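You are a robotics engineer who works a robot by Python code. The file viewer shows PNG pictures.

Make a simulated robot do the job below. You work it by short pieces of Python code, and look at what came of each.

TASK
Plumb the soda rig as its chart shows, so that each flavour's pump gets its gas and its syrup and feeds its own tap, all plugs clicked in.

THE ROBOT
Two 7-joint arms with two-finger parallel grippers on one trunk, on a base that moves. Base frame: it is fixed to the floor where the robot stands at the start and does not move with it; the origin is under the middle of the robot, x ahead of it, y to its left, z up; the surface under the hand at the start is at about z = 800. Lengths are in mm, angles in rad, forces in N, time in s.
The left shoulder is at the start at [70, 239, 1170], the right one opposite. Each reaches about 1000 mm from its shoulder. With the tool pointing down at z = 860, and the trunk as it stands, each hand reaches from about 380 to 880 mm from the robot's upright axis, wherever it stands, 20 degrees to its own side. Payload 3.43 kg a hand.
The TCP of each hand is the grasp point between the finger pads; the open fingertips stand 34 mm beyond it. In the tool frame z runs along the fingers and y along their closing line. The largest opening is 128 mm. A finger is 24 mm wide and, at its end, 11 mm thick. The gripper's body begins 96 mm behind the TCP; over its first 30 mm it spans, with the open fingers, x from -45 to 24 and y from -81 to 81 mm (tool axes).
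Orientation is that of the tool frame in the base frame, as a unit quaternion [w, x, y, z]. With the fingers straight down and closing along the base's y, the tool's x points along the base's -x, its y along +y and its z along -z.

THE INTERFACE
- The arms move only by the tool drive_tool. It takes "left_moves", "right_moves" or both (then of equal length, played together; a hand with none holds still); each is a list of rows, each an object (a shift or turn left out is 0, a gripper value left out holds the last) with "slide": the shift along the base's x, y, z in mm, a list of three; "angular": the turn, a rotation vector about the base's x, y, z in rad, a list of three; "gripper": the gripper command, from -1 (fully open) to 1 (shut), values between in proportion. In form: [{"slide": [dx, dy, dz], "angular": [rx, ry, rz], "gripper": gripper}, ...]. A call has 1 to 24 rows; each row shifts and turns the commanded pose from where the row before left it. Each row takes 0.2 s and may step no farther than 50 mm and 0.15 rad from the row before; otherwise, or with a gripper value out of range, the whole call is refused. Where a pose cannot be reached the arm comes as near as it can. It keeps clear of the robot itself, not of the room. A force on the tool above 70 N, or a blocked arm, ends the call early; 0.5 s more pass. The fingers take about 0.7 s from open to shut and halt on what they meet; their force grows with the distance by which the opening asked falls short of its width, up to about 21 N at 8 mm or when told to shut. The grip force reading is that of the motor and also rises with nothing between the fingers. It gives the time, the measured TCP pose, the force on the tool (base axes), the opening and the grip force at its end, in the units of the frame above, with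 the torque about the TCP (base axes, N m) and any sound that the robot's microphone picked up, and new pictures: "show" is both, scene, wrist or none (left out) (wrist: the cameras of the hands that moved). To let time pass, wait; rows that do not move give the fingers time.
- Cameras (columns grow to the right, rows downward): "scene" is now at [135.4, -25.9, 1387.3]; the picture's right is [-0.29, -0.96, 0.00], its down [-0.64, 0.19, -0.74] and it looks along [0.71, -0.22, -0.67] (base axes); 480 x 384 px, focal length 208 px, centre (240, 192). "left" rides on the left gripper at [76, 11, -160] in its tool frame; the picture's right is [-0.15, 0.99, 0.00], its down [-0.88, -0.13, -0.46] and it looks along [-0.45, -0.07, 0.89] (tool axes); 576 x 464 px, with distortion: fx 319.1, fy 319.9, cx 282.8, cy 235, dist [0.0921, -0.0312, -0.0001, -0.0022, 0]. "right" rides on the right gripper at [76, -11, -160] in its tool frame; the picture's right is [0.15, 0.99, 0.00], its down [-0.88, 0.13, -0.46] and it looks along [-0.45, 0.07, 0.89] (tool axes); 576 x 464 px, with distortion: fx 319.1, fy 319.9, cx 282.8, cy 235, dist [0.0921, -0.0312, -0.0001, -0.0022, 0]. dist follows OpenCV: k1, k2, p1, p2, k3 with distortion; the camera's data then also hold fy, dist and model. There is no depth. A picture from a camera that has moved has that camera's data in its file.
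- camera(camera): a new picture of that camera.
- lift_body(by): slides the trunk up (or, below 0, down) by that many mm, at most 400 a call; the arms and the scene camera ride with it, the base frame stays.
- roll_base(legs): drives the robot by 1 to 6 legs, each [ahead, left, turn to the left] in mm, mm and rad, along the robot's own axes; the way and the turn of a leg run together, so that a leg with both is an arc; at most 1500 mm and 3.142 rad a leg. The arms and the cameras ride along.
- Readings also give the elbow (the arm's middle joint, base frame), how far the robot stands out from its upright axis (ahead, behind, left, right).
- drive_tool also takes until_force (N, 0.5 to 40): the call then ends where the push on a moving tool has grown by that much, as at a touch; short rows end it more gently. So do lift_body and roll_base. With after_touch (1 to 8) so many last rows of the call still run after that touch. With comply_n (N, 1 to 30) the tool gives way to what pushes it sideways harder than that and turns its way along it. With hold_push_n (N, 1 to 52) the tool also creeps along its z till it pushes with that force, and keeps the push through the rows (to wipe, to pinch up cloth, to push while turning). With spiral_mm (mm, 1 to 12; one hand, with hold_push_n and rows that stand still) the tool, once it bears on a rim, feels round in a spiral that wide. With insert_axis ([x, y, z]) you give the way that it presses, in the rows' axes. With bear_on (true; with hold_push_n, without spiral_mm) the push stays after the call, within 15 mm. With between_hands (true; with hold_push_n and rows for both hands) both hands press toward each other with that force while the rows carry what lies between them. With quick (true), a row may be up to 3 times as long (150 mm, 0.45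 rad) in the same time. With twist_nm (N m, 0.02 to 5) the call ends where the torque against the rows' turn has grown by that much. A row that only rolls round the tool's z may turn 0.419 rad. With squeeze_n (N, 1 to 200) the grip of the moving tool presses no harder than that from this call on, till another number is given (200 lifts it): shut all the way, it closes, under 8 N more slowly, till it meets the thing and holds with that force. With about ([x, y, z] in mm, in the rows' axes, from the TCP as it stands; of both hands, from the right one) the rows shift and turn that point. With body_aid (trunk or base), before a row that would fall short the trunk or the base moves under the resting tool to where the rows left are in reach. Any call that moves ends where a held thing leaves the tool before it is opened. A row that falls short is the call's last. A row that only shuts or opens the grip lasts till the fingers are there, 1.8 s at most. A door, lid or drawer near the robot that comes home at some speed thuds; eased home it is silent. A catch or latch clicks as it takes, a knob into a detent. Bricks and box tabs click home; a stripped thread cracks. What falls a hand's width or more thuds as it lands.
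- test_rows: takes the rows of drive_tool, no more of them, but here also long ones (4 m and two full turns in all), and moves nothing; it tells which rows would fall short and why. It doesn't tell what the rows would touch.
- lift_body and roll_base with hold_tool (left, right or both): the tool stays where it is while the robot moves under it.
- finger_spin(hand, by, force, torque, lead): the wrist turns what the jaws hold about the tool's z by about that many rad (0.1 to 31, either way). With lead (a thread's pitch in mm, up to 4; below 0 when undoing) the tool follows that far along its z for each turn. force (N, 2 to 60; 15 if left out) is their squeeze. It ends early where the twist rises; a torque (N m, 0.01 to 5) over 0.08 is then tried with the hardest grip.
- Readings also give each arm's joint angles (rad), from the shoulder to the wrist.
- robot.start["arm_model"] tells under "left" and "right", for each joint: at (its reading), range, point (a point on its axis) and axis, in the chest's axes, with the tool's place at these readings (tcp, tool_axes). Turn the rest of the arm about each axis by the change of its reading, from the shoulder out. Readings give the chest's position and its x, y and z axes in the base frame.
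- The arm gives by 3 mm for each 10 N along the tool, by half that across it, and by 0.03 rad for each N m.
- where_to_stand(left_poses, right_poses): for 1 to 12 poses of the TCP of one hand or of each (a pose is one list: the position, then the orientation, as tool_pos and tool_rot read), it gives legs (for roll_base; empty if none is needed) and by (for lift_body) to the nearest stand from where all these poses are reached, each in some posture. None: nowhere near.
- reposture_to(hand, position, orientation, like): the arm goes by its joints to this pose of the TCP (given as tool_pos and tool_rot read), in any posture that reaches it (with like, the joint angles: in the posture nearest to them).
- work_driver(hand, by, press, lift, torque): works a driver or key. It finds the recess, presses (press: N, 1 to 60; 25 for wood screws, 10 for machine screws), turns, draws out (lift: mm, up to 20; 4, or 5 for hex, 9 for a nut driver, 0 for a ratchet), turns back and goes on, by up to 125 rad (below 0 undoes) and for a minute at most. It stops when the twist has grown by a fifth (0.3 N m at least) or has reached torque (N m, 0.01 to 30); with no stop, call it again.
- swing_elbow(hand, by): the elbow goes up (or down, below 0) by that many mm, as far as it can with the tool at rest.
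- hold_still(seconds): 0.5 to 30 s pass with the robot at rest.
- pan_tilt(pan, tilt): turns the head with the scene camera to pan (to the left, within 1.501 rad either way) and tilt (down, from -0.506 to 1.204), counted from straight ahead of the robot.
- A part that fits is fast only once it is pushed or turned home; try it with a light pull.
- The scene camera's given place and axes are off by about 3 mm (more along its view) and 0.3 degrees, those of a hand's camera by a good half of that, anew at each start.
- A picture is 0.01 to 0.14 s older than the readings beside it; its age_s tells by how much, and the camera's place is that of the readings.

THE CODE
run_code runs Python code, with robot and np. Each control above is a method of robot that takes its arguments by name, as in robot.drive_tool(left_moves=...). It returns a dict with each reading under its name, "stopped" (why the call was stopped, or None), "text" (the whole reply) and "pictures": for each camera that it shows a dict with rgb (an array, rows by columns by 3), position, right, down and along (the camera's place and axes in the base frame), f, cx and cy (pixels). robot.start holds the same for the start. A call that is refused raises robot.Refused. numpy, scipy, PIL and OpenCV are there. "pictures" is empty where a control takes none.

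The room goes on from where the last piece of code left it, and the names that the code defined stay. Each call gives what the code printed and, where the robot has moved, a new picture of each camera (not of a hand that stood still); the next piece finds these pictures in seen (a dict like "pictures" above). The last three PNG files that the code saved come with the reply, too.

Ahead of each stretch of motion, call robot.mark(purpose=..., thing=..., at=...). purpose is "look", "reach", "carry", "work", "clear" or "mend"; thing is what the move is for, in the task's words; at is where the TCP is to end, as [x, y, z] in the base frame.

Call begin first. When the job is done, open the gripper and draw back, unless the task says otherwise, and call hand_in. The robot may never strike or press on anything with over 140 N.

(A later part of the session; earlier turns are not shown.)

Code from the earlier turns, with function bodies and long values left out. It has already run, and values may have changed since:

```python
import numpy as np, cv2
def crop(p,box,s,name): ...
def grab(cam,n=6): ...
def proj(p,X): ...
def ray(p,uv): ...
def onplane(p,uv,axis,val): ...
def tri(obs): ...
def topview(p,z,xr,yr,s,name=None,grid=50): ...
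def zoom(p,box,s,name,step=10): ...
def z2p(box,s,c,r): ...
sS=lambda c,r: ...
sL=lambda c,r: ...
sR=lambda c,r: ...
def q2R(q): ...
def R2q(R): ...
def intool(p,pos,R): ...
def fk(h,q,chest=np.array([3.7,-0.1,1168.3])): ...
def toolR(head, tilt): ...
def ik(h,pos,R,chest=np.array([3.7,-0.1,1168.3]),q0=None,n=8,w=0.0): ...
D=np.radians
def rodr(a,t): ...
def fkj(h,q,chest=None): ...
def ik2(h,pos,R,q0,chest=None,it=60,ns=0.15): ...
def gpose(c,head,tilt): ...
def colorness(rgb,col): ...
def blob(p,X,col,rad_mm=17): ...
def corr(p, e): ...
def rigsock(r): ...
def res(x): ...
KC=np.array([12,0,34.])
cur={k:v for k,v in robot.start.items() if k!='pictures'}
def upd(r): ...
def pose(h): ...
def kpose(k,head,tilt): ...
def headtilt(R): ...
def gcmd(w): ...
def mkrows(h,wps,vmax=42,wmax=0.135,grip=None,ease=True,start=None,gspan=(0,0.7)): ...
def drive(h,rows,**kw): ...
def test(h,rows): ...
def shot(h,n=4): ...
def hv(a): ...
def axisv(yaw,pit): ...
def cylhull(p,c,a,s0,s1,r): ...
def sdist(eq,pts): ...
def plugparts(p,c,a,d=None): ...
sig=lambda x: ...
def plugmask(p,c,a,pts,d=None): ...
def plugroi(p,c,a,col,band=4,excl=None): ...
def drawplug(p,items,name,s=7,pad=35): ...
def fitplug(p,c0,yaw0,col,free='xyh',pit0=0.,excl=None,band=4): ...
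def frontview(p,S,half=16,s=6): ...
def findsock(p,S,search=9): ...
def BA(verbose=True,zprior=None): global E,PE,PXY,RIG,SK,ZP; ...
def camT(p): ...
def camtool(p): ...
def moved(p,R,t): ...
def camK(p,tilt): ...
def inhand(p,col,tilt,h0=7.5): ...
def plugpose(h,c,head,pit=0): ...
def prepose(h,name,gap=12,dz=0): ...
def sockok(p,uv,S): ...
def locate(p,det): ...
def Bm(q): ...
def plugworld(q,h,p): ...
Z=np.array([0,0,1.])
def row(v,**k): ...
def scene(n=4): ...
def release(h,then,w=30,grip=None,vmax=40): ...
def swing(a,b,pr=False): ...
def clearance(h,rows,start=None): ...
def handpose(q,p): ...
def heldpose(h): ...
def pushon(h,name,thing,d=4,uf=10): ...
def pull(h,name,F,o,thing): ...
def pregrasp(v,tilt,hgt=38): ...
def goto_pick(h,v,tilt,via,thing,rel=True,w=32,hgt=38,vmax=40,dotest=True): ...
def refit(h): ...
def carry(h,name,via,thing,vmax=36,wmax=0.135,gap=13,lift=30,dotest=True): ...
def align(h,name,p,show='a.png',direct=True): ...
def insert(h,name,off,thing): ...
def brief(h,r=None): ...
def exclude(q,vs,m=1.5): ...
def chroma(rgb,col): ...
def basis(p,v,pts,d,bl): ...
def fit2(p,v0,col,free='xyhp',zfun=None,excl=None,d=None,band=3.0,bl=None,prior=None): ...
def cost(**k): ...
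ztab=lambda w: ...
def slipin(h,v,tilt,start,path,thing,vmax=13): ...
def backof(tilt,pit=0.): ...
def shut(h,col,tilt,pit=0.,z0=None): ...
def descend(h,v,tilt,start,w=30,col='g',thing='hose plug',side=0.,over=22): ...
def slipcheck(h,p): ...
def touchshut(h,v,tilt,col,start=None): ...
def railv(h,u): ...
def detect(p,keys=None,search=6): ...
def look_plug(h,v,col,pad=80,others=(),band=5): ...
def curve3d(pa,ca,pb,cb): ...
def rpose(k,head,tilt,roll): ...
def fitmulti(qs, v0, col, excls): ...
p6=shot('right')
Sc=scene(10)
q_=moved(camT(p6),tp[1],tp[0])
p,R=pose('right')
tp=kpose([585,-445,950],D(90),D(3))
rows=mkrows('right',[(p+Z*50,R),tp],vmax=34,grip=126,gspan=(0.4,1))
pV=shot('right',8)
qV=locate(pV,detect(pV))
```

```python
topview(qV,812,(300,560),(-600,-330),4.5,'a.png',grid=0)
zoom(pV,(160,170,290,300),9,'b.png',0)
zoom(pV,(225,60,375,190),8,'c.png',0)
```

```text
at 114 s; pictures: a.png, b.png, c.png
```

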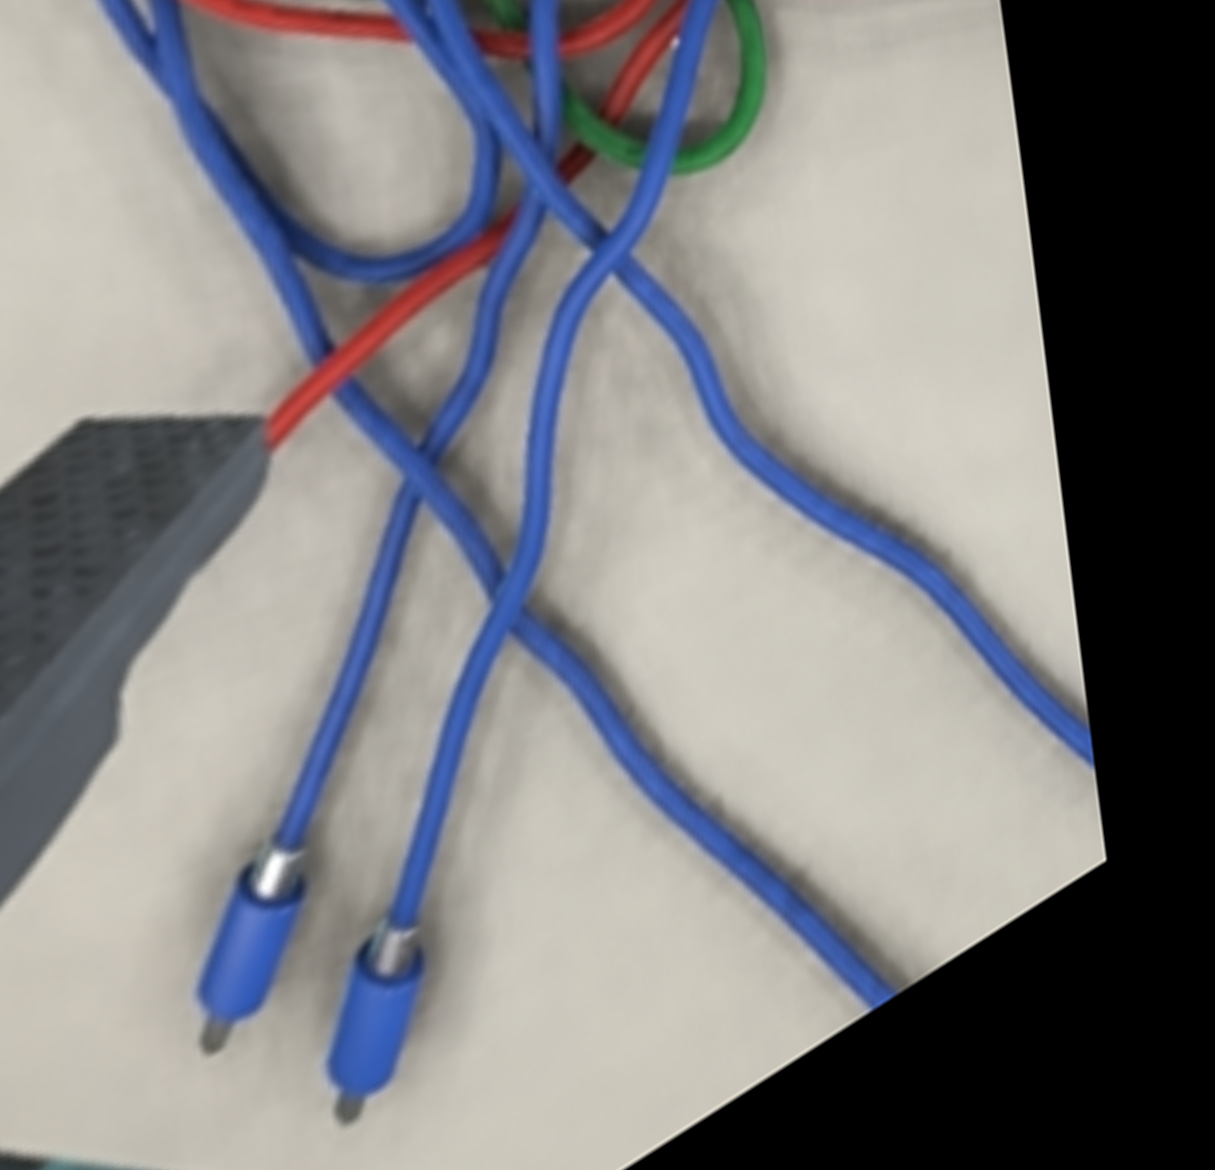

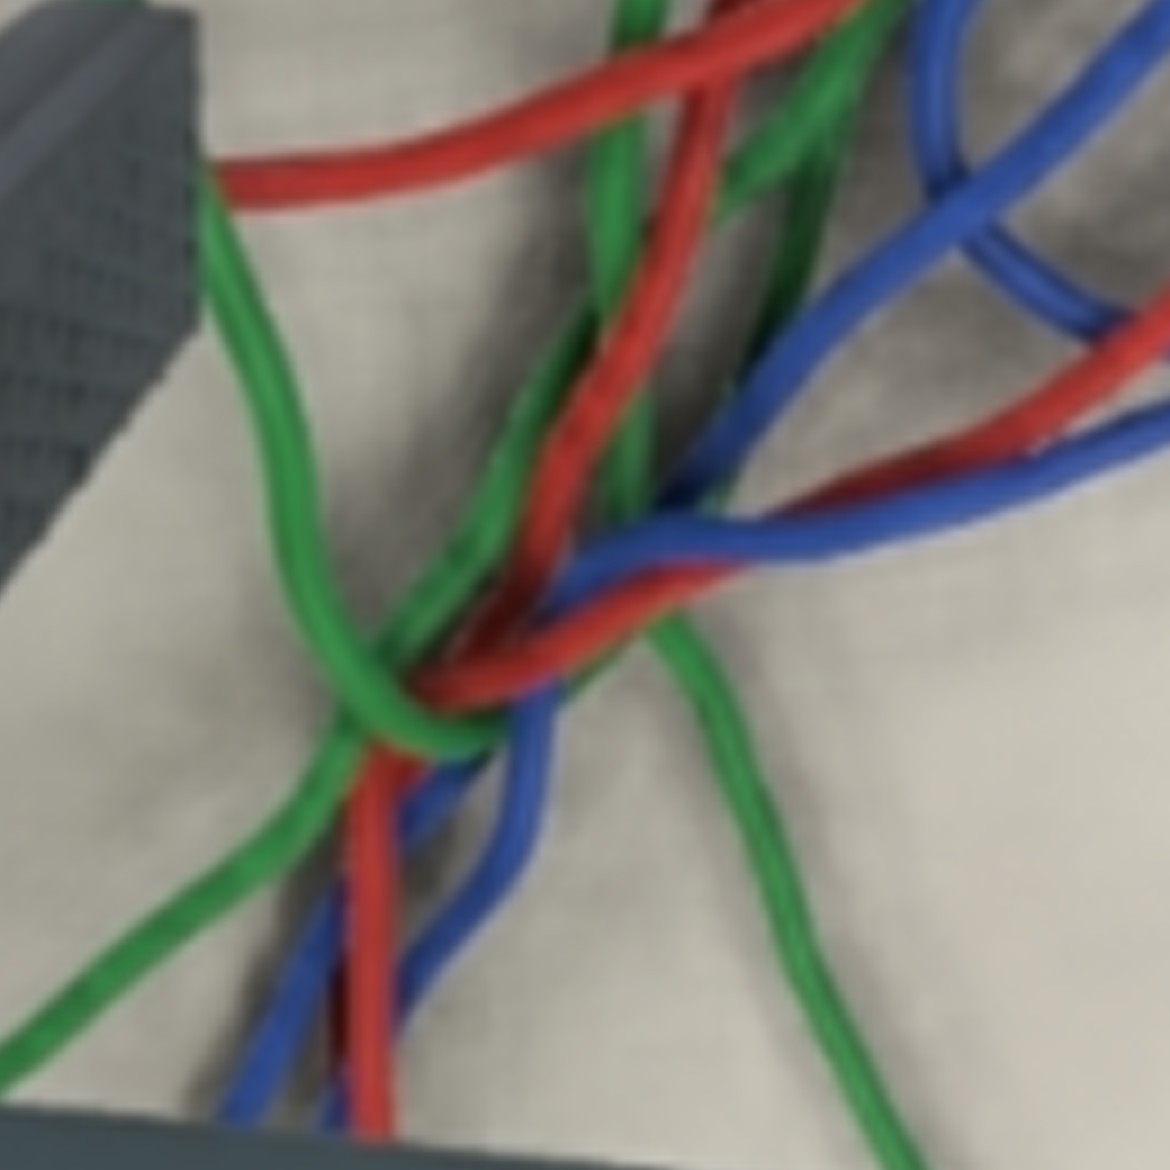

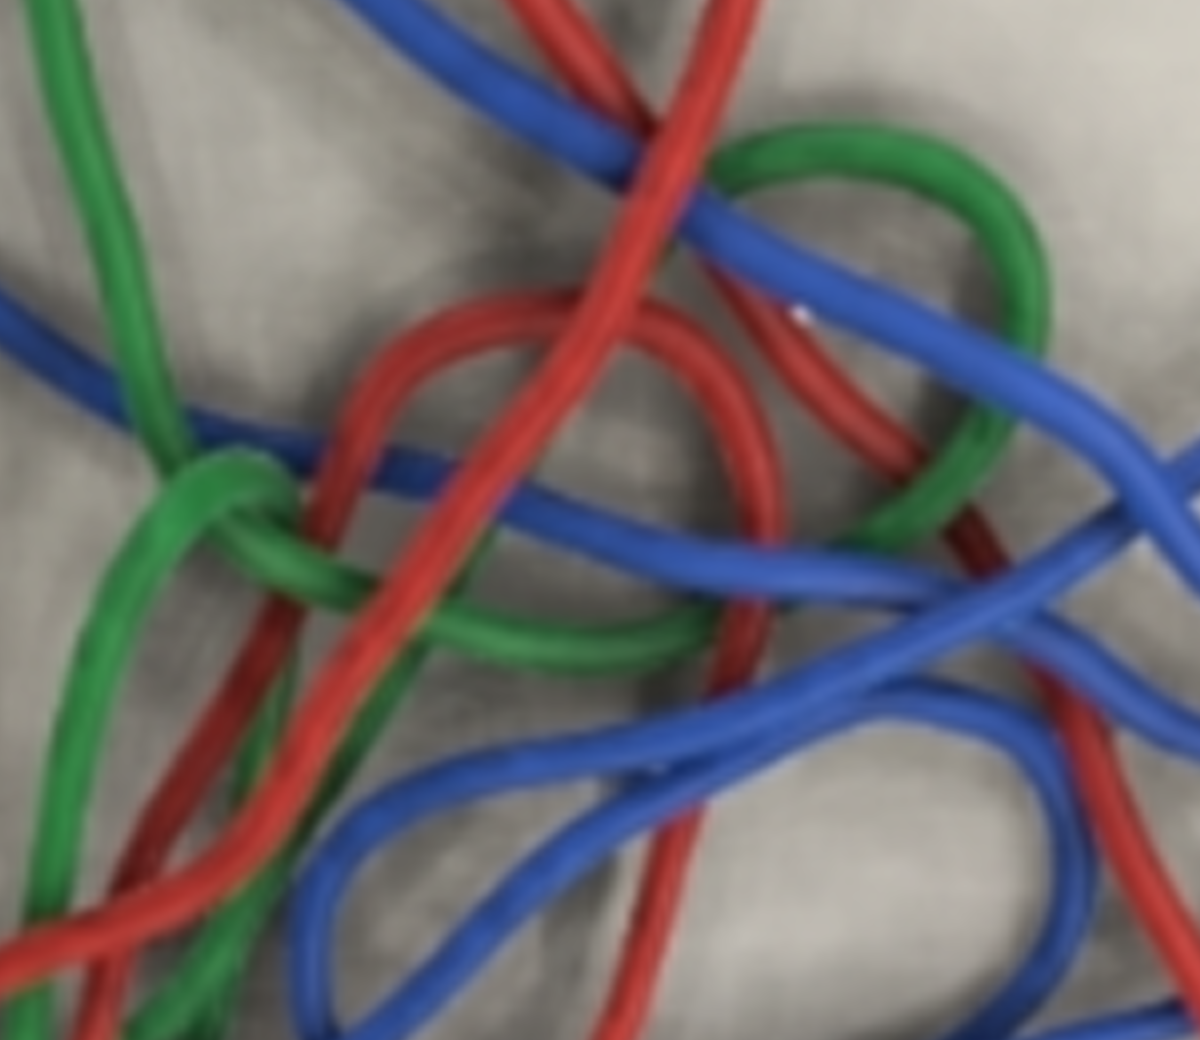

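```python
tp=kpose([512,-462,868],D(43),D(8))
rows=mkrows('right',[tp],vmax=26,grip=22);clearance('right',rows);test('right',rows)
robot.mark(purpose='reach',thing='blue hose in the heap',at=[float(x) for x in tp[0]-Z*50])
drive('right',rows)
pW=shot('right',6);qW=locate(pW,detect(pW));hp=handpose(qW,pW)
zoom(pW,(190,30,400,230),6,'a.png',10)
zoom(pV,(270,80,400,200),9,'b.png',10)
```

```text
body clear of rig face 86, of table 195
test: every row is in reach
right t=115.8 corner=[ 514.1 -463.4  867.7] head=42.8 tilt=7.6 roll=-0.3 F=[-0.4, -0.2, -0.1] open=22.1 q=[ 1.15  1.32 -1.15  1.96  1.49 -1.49 -0.12] elbow=[199.9, -646.5, 1126.0] stopped=
  sockets {} shift [0. 0. 0.]
at 116 s; pictures: scene, right, a.png, b.png
```

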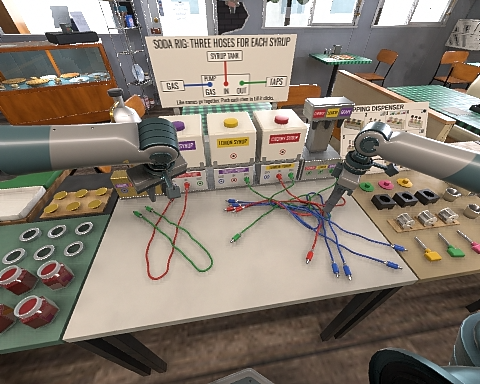

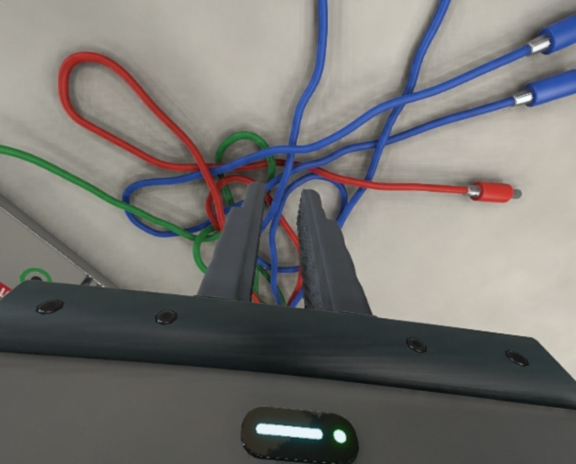

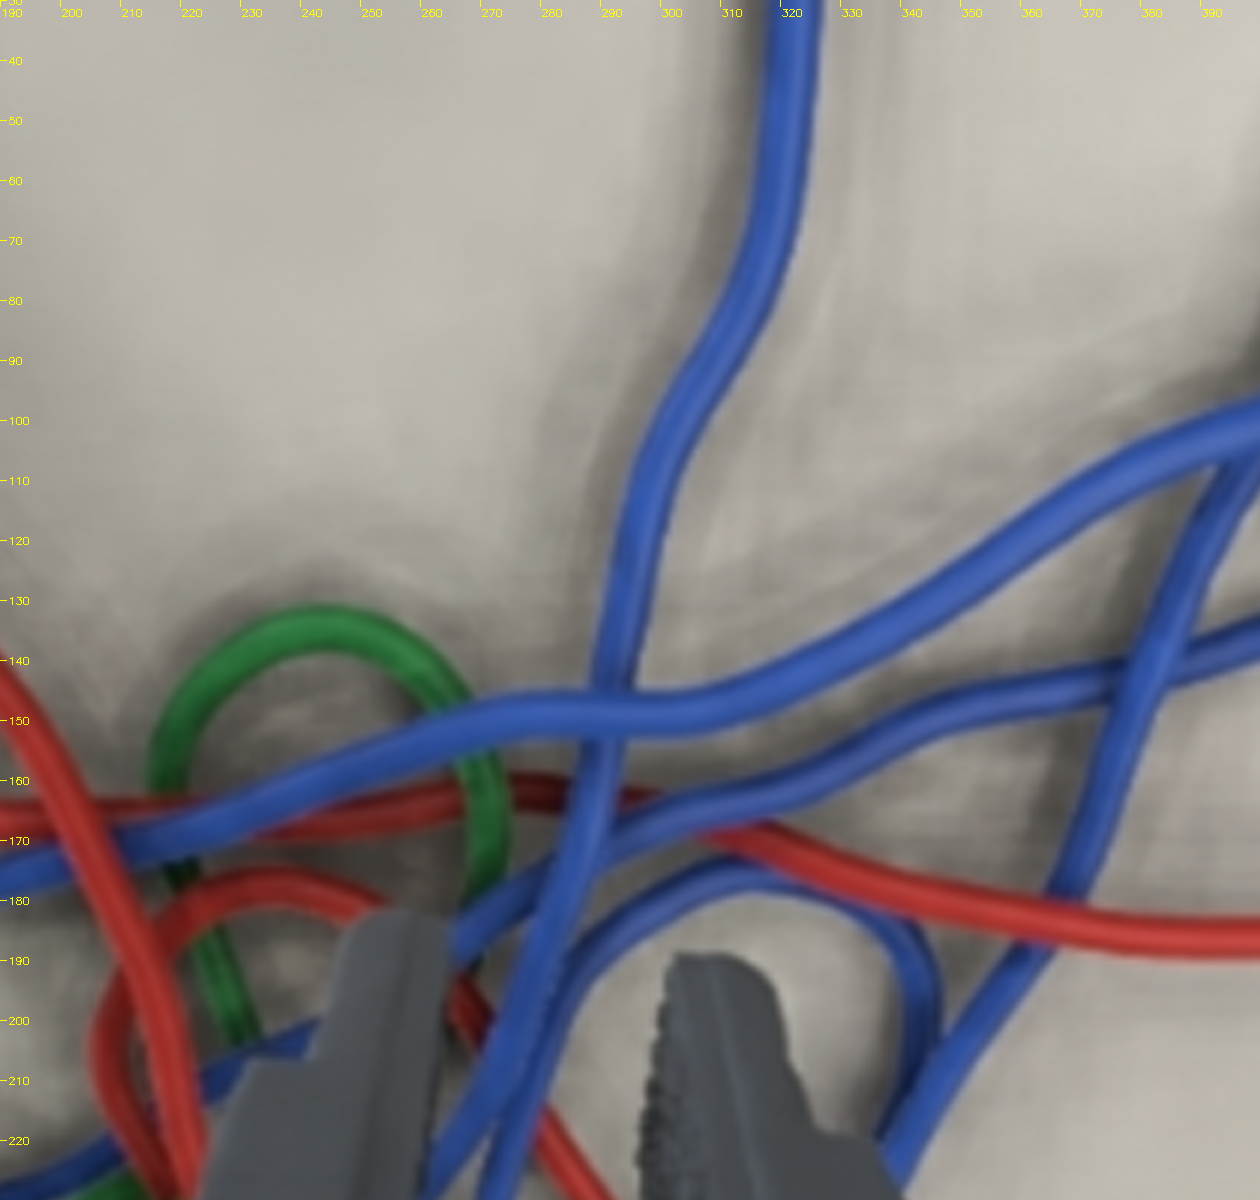

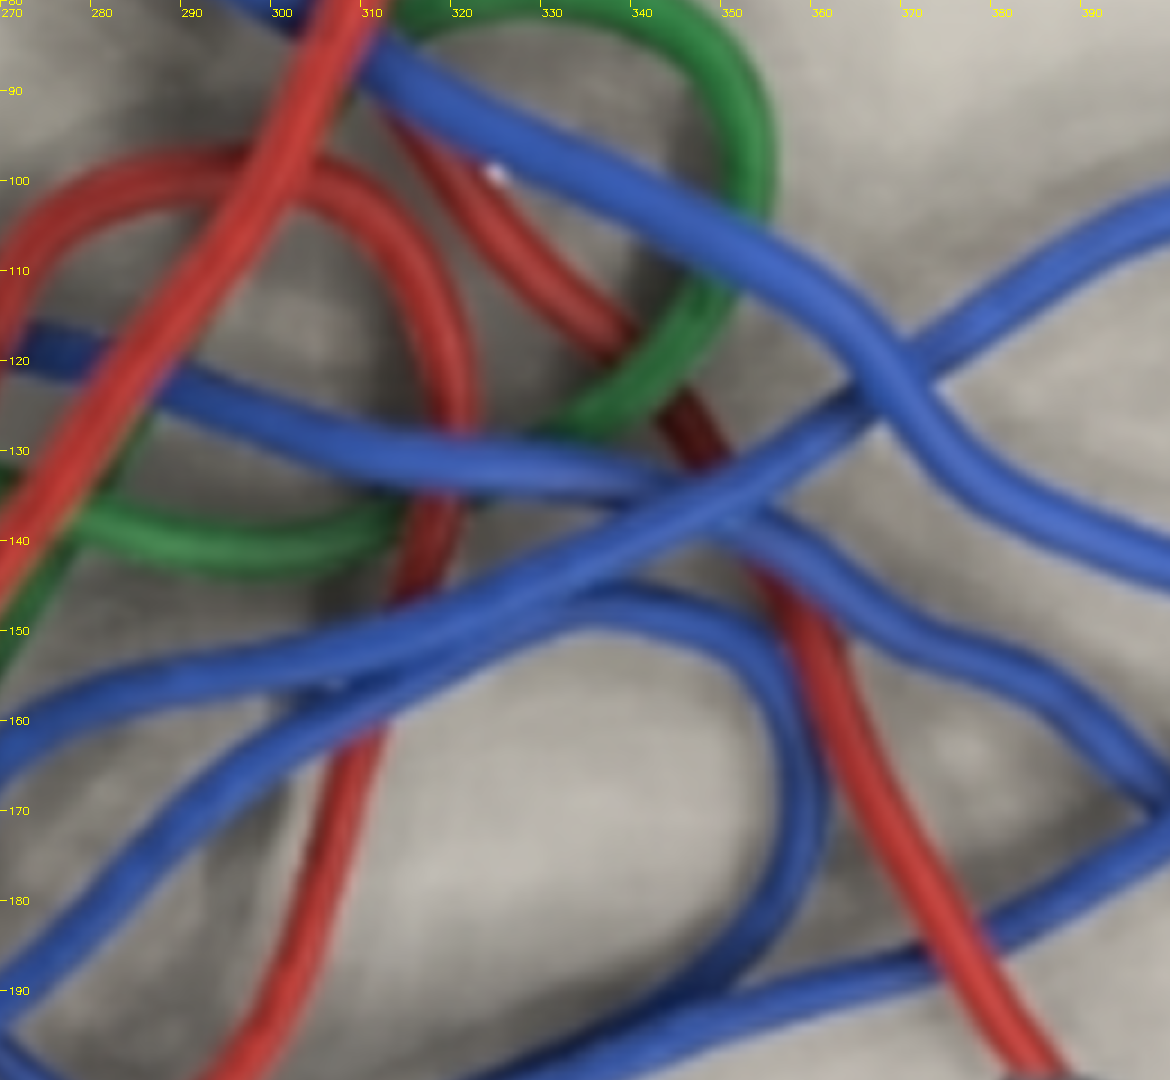

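```python
print('B3R x B2r (B3R top)',tri([(qW,(292,149)),(qV,(369.5,122))]))
print('B2r x B3L',tri([(qW,(287,173)),(qV,(347,136))]))
print('B2r\n',curve3d(qW,[(295,120),(292,140),(290,158),(287,170),(283,183),(278,197),(272,212),(263,226)],qV,[(398,104),(385,111),(370,121),(355,131),(340,140),(325,147),(310,152),(290,156),(272,162)]))
print('B3L\n',curve3d(qW,[(268,183),(278,177),(297,168),(320,162),(345,150)],qV,[(275,119),(295,126),(310,131),(330,133),(345,135),(358,141),(372,151),(385,156),(398,168)]))
print('B3R\n',curve3d(qW,[(230,166),(255,154),(275,149),(292,149),(315,146),(340,134)],qV,[(312,88),(325,95),(340,102),(355,109),(365,117),(372,126),(380,135),(398,143)]))
print('G2\n',curve3d(qW,[(255,138),(266,148),(271,160),(271,176)],qV,[(345,85),(352,92),(353,103),(348,116),(340,124),(331,129)]))
print('B1\n',curve3d(qW,[(279,212),(284,198),(292,186),(305,179),(320,177)],qV,[(290,172),(305,161),(320,154),(335,147),(347,150),(356,157),(359,170),(355,183)]))
```

```text
B3R x B2r (B3R top) (array([ 505.28124148, -465.65734746,  819.69264005]), [array([-1.7, -1.4]), array([0. , 1.8])])
B2r x B3L (array([ 521.92465541, -449.79385053,  812.74488821]), [array([-0.7, -0.5]), array([0. , 0.7])])
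B2r
 [[ 492.  -477.   810.5    0.1]
 [ 502.9 -466.7  809.7    0.1]
 [ 513.6 -455.6  806.8    0.1]
 [ 521.1 -450.   809.5    0.1]
 [ 530.1 -444.   812.     0.1]
 [ 541.6 -436.6  812.     0.1]
 [ 562.1 -421.5  795.7    0.7]
 [ 579.3 -414.7  795.2    0.8]]
B3L
 [[ 543.1 -448.8  803.1    0. ]
 [ 529.  -451.7  815.1    0.1]
 [ 512.2 -448.3  815.3    0.1]
 [ 495.5 -440.4  813.6    0.1]
 [ 475.5 -434.8  809.8    0.1]]
B3R
 [[ 550.2 -483.7  821.4    0.1]
 [ 529.3 -478.5  819.7    0.1]
 [ 514.2 -472.7  822.5    0.1]
 [ 504.1 -465.2  823.7    0.1]
 [ 489.8 -456.1  822.6    0.1]
 [ 471.2 -450.2  817.7    1.5]]
G2
 [[ 524.7 -485.2  807.8    0.1]
 [ 523.  -474.1  808.1    0.1]
 [ 526.8 -463.7  806.4    0.1]
 [ 537.3 -451.7  801.8    1.1]]
B1
 [[ 552.7 -422.1  806.2    0. ]
 [ 540.4 -430.1  805.6    0.1]
 [ 524.7 -438.8  816.1    0.1]
 [ 514.  -435.1  810.8    0.1]
 [ 504.3 -427.   806.4    0.1]]
at 116 s; pictures: none, as the robot has not moved
```

```python
pts=[onplane(qW,uv,2,z) for uv,z in(((295,120),809),((298,108),808),((303,97),807),((311,86),806),((317,72),805),((320,55),804))];print(np.round(pts,1))
f=hv(D(43));c0=np.array([505,-465.7,0])
def kp(k,hd,tl=25): return kpose(k,D(hd),D(tl))
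k1=c0+f*13;g=np.array(pts[2])
wps=[kp([k1[0],k1[1],838],43),kp([k1[0],k1[1],817],43)]
robot.mark(purpose='reach',thing='blue hose in the heap',at=[float(x) for x in kp([g[0],g[1],801],33)[0]])
drive('right',mkrows('right',wps,vmax=14,wmax=0.12,grip=15,start=hp,ease=False))
p=shot('right');zoom(p,(200,110,380,280),6,'a.png',10)
```

```text
[[ 492.2 -476.7  809. ]
 [ 485.6 -481.7  808. ]
 [ 478.4 -485.1  807. ]
 [ 469.9 -487.   806. ]
 [ 461.7 -491.2  805. ]
 [ 454.5 -497.9  804. ]]
right t=117.5 corner=[ 514.6 -456.4  815.6] head=42.9 tilt=24.9 roll=0.3 F=[-0.3, 0.3, -0.3] open=15.1 q=[ 0.95  1.48 -1.19  2.    1.54 -0.95 -0.27] elbow=[131.7, -664.6, 1138.1] stopped=
at 118 s; pictures: scene, right, a.png
```

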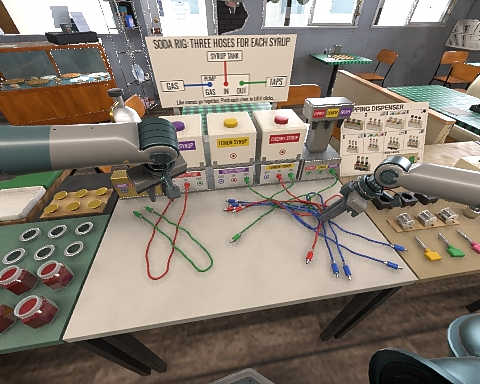

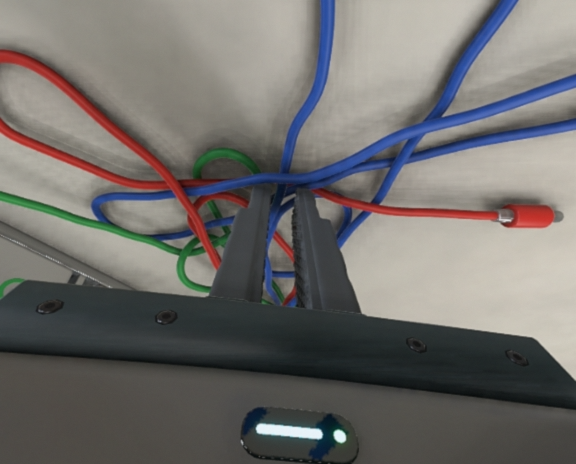

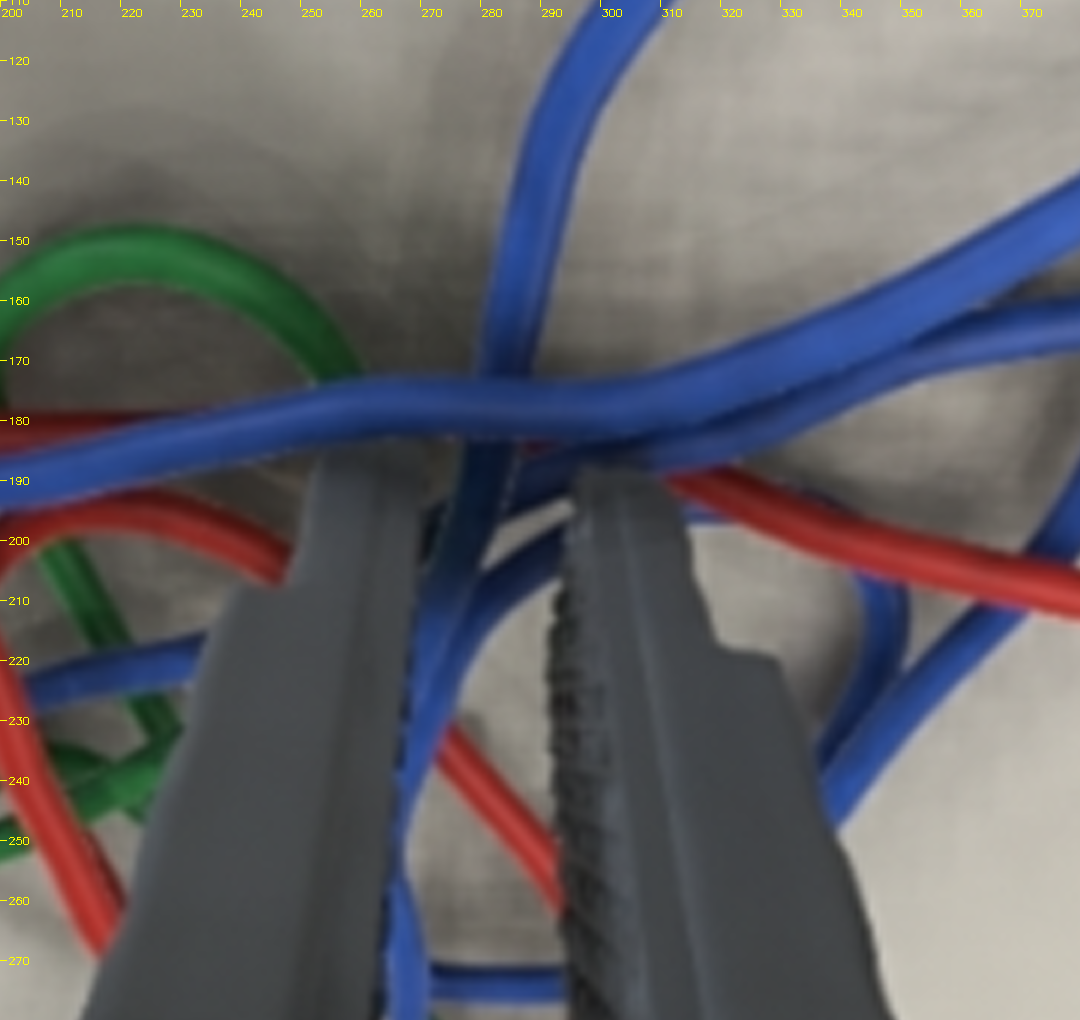

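```python
wps=[kp([492,-477,814],41,18),kp([475,-486.5,811],34,6),kp([475,-486.5,804],34,4)]
drive('right',mkrows('right',wps,vmax=11,wmax=0.12,grip=17,ease=False))
p=shot('right');zoom(p,(200,110,380,280),6,'a.png',10)
```

```text
right t=119.5 corner=[ 474.3 -486.7  805.3] head=34.1 tilt=4.2 roll=-0.1 F=[0.6, 0.5, 0.9] open=15.9 q=[ 1.01  1.37 -1.18  2.    1.4  -1.39  0.01] elbow=[172.3, -653.7, 1119.0] stopped=
at 119 s; pictures: scene, right, a.png
```

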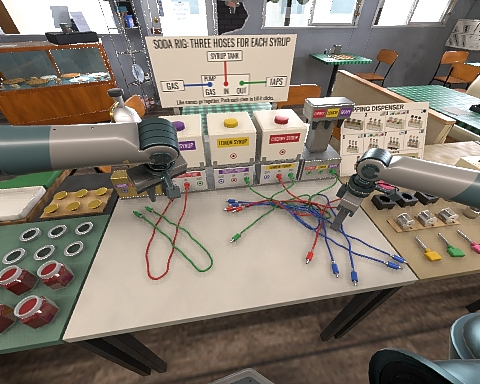

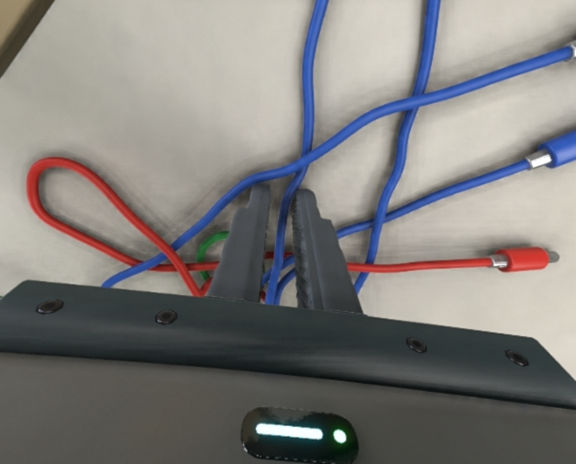

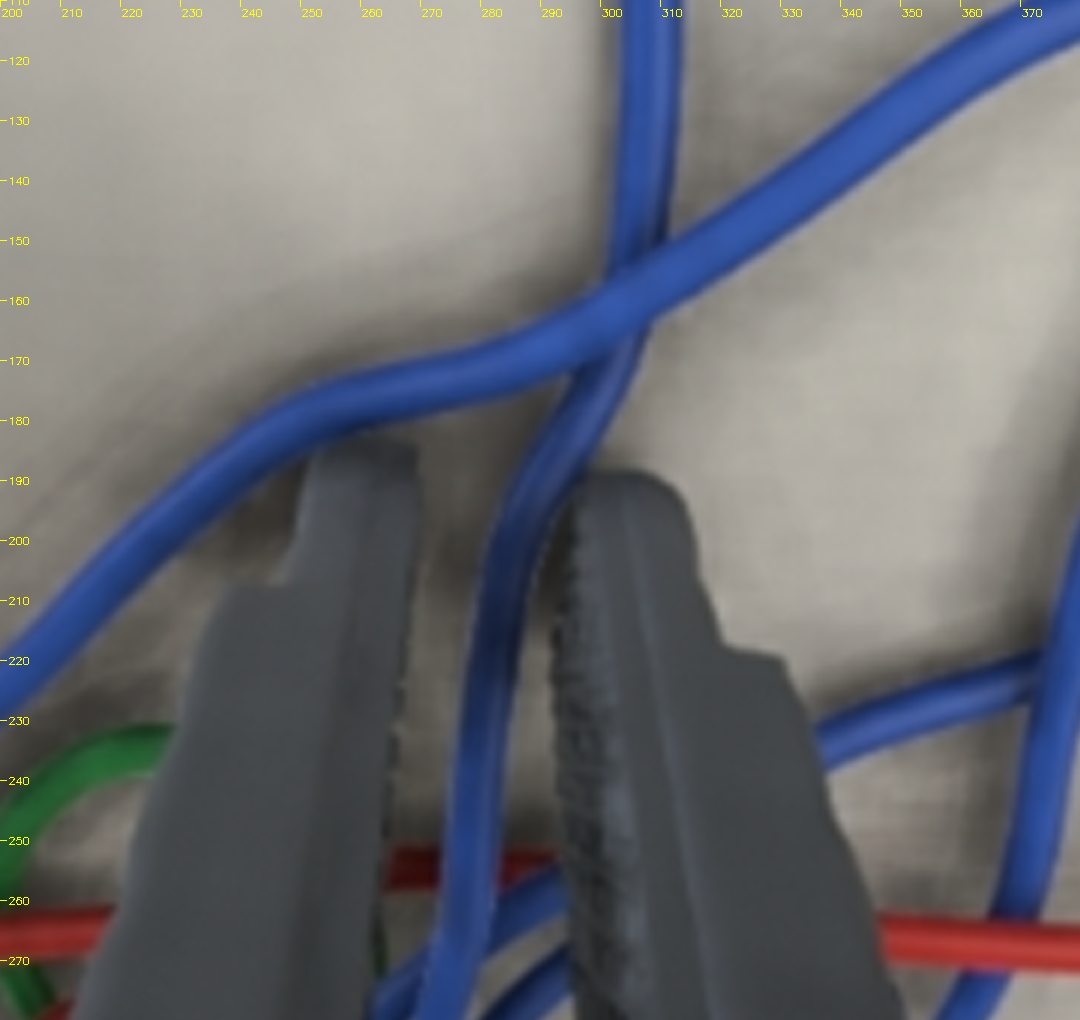

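```python
def hosegrip(h):
    r=drive(h,[row(-Z*1.8)]*5+[row(Z*0.6)],until_force=2.5,after_touch=1)
    p,R=pose(h);print('  corner z',round((p+R@KC)[2],1))
    drive(h,[{'gripper':1}]);print('  opening',cur[h+'_opening'],'force',cur[h+'_gripper_force'])
hosegrip('right')
assert 2.5<cur['right_opening']<7
def pullto(h,pts,thing,uf=6,purpose='work'):
    wps=[kpose(x[:3],D(x[3]),D(x[4])) for x in pts]
    rows=mkrows(h,wps,vmax=35,wmax=0.12,ease=False);clearance(h,rows);t=test(h,rows);assert 'every row is in reach' in t['text']
    robot.mark(purpose=purpose,thing=thing,at=[float(x) for x in wps[-1][0]])
    return drive(h,rows,until_force=uf)
def sview(name='a.png',box=(190,60,420,300),s=5):
    Sc=scene(6);zoom(Sc,box,s,name,0);return Sc
pullto('right',[(505,-460,870,36,6),(570,-400,980,42,15),(600,-365,1090,45,25)],'blue hose, drawn out of the heap')
Sc=sview()
```

```text
right t=121.3 corner=[ 475.3 -487.6  800.7] head=34.1 tilt=4.2 roll=-0.1 F=[0.1, -0.1, 1.6] open=16.3 q=[ 1.    1.37 -1.18  1.99  1.39 -1.38  0.01] elbow=[172.3, -655.2, 1117.4] stopped=
   extra {'a touch in row 5; it went on from row 6': ''}
  corner z 800.7
right t=122.1 corner=[ 474.9 -486.6  800.7] head=34.2 tilt=4.1 roll=-0.1 F=[-0.7, -0.7, 0.5] open=5.3 q=[ 1.    1.37 -1.18  1.99  1.4  -1.38  0.01] elbow=[172.3, -655.2, 1117.4] stopped=
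  opening 5.3 force 21.0
  body clear of rig face 97, of table 159
test: every row is in reach
right t=136.2 corner=[ 599.3 -364.  1092.5] head=44.8 tilt=24.8 roll=-0.1 F=[-0.7, -0.4, -2.2] open=5.3 q=[ 1.46  1.09 -0.9   1.83  1.68 -1.7  -0.02] elbow=[293.9, -606.3, 1160.3] stopped=
at 137 s; pictures: scene, right, a.png
```

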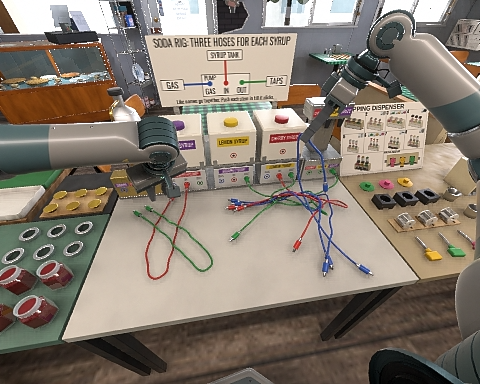

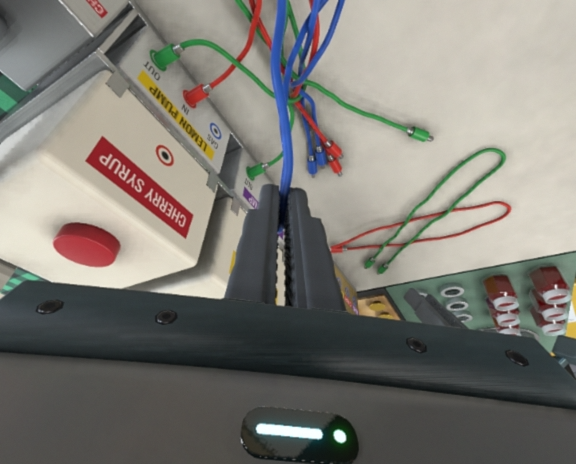

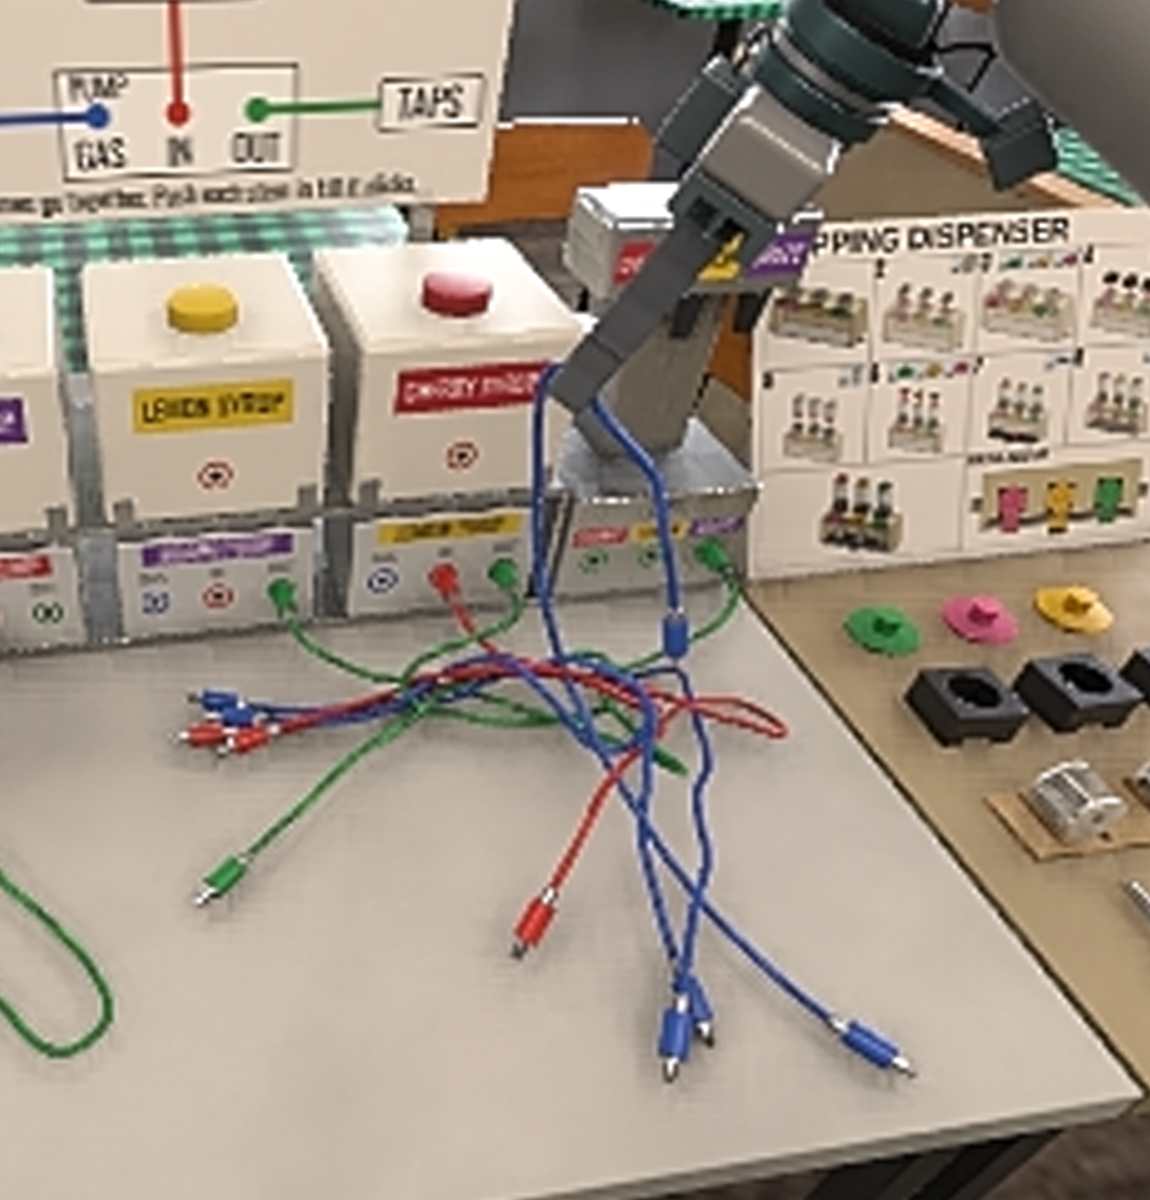

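```python
pullto('right',[(635,-310,1230,48,45)],'blue hose, drawn out of the heap',uf=5)
Sc=sview(box=(190,20,420,300),s=4.4)
```

```text
body clear of rig face 1000000000, of table 428
test: every row is in reach
right t=143.3 corner=[ 635.9 -311.3 1227.1] head=48.2 tilt=45.1 roll=0.0 F=[-1.1, -0.7, -1.6] open=5.3 q=[ 1.54  1.   -0.76  1.73  1.76 -1.57 -0.04] elbow=[318.8, -588.6, 1191.7] stopped=
at 143 s; pictures: scene, right, a.png
```

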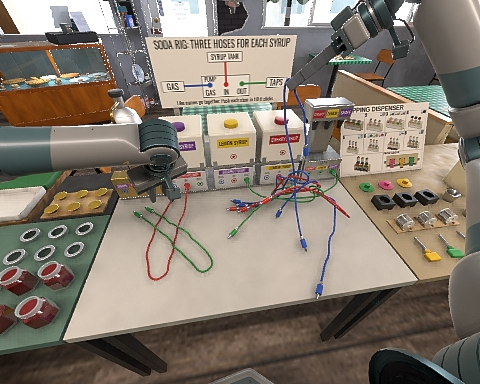

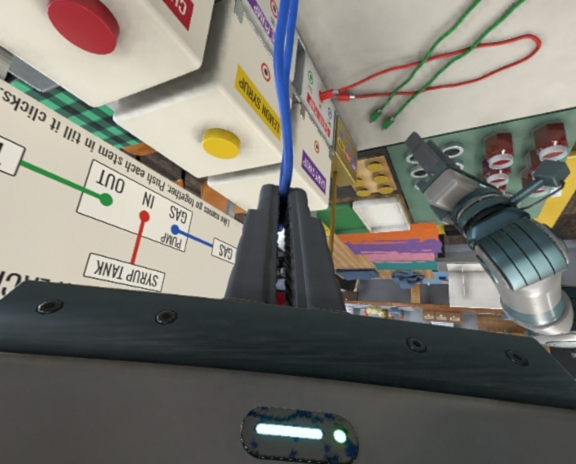

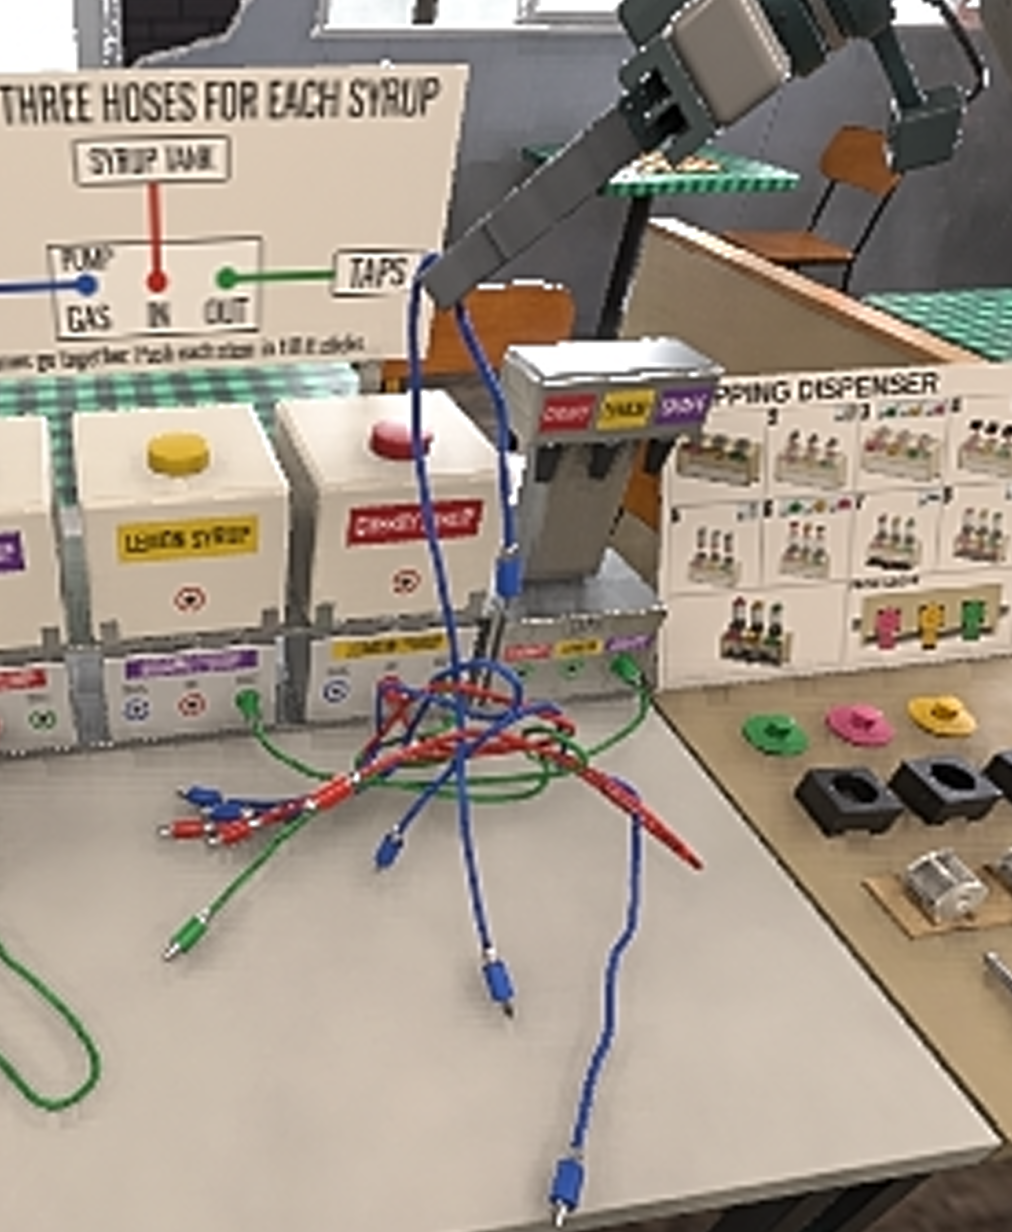

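```python
pullto('right',[(640,-290,1350,50,62)],'blue hose, drawn out of the heap',uf=4)
Sc=sview(box=(190,90,400,310),s=5.4)
```

```text
body clear of rig face 1000000000, of table 513
test: every row is in reach
right t=148.7 corner=[ 640.6 -288.5 1349.6] head=50.0 tilt=61.9 roll=-0.1 F=[-0.1, -0.3, -3.9] open=5.3 q=[ 1.65  0.96 -0.67  1.64  1.82 -1.44 -0.05] elbow=[327.5, -576.0, 1212.2] stopped=
   extra {'heard': 'thud'}
at 149 s; pictures: scene, right, a.png
```

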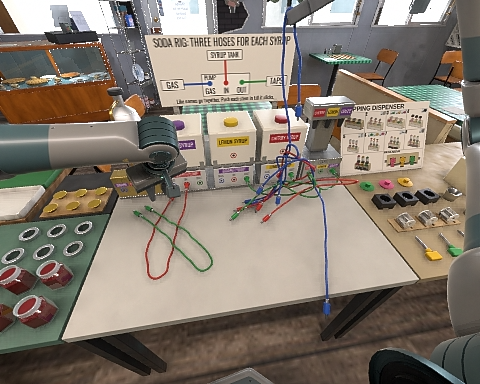

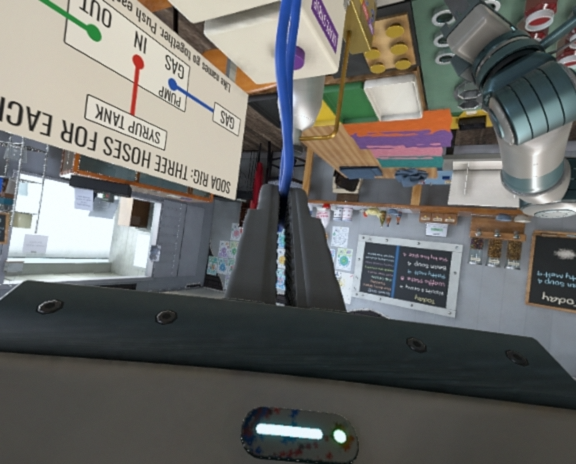

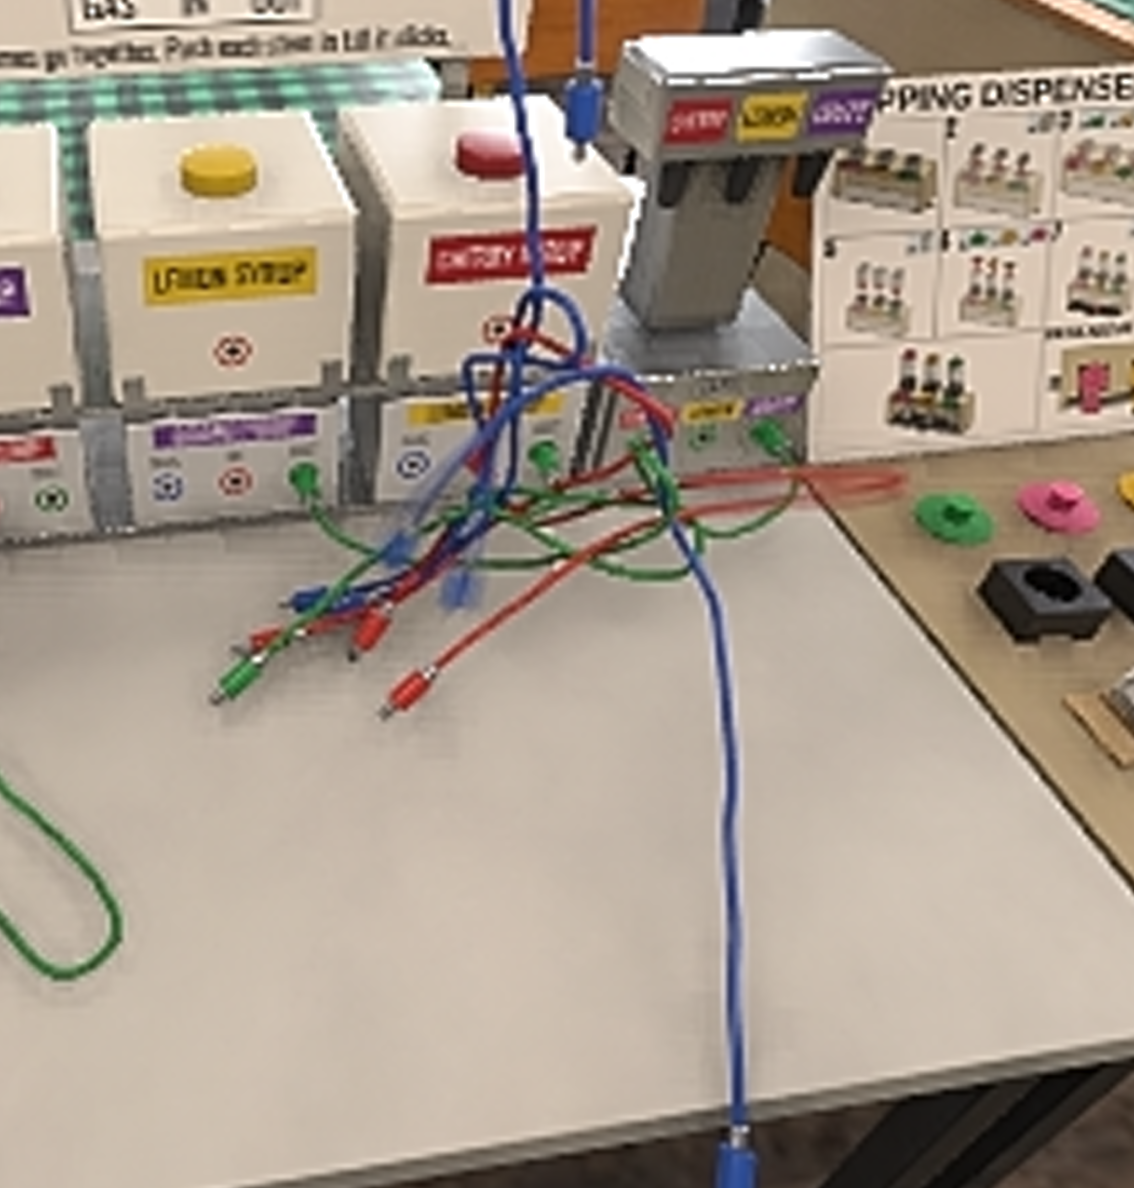

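```python
Sc=scene(10)
zoom(Sc,(225,120,345,235),11,'a.png',10)
zoom(Sc,(200,100,400,384),4,'b.png',0)
print(cur['right_ft_force'])
```

```text
[-0.1, -0.3, -3.9]
at 152 s; pictures: a.png, b.png
```

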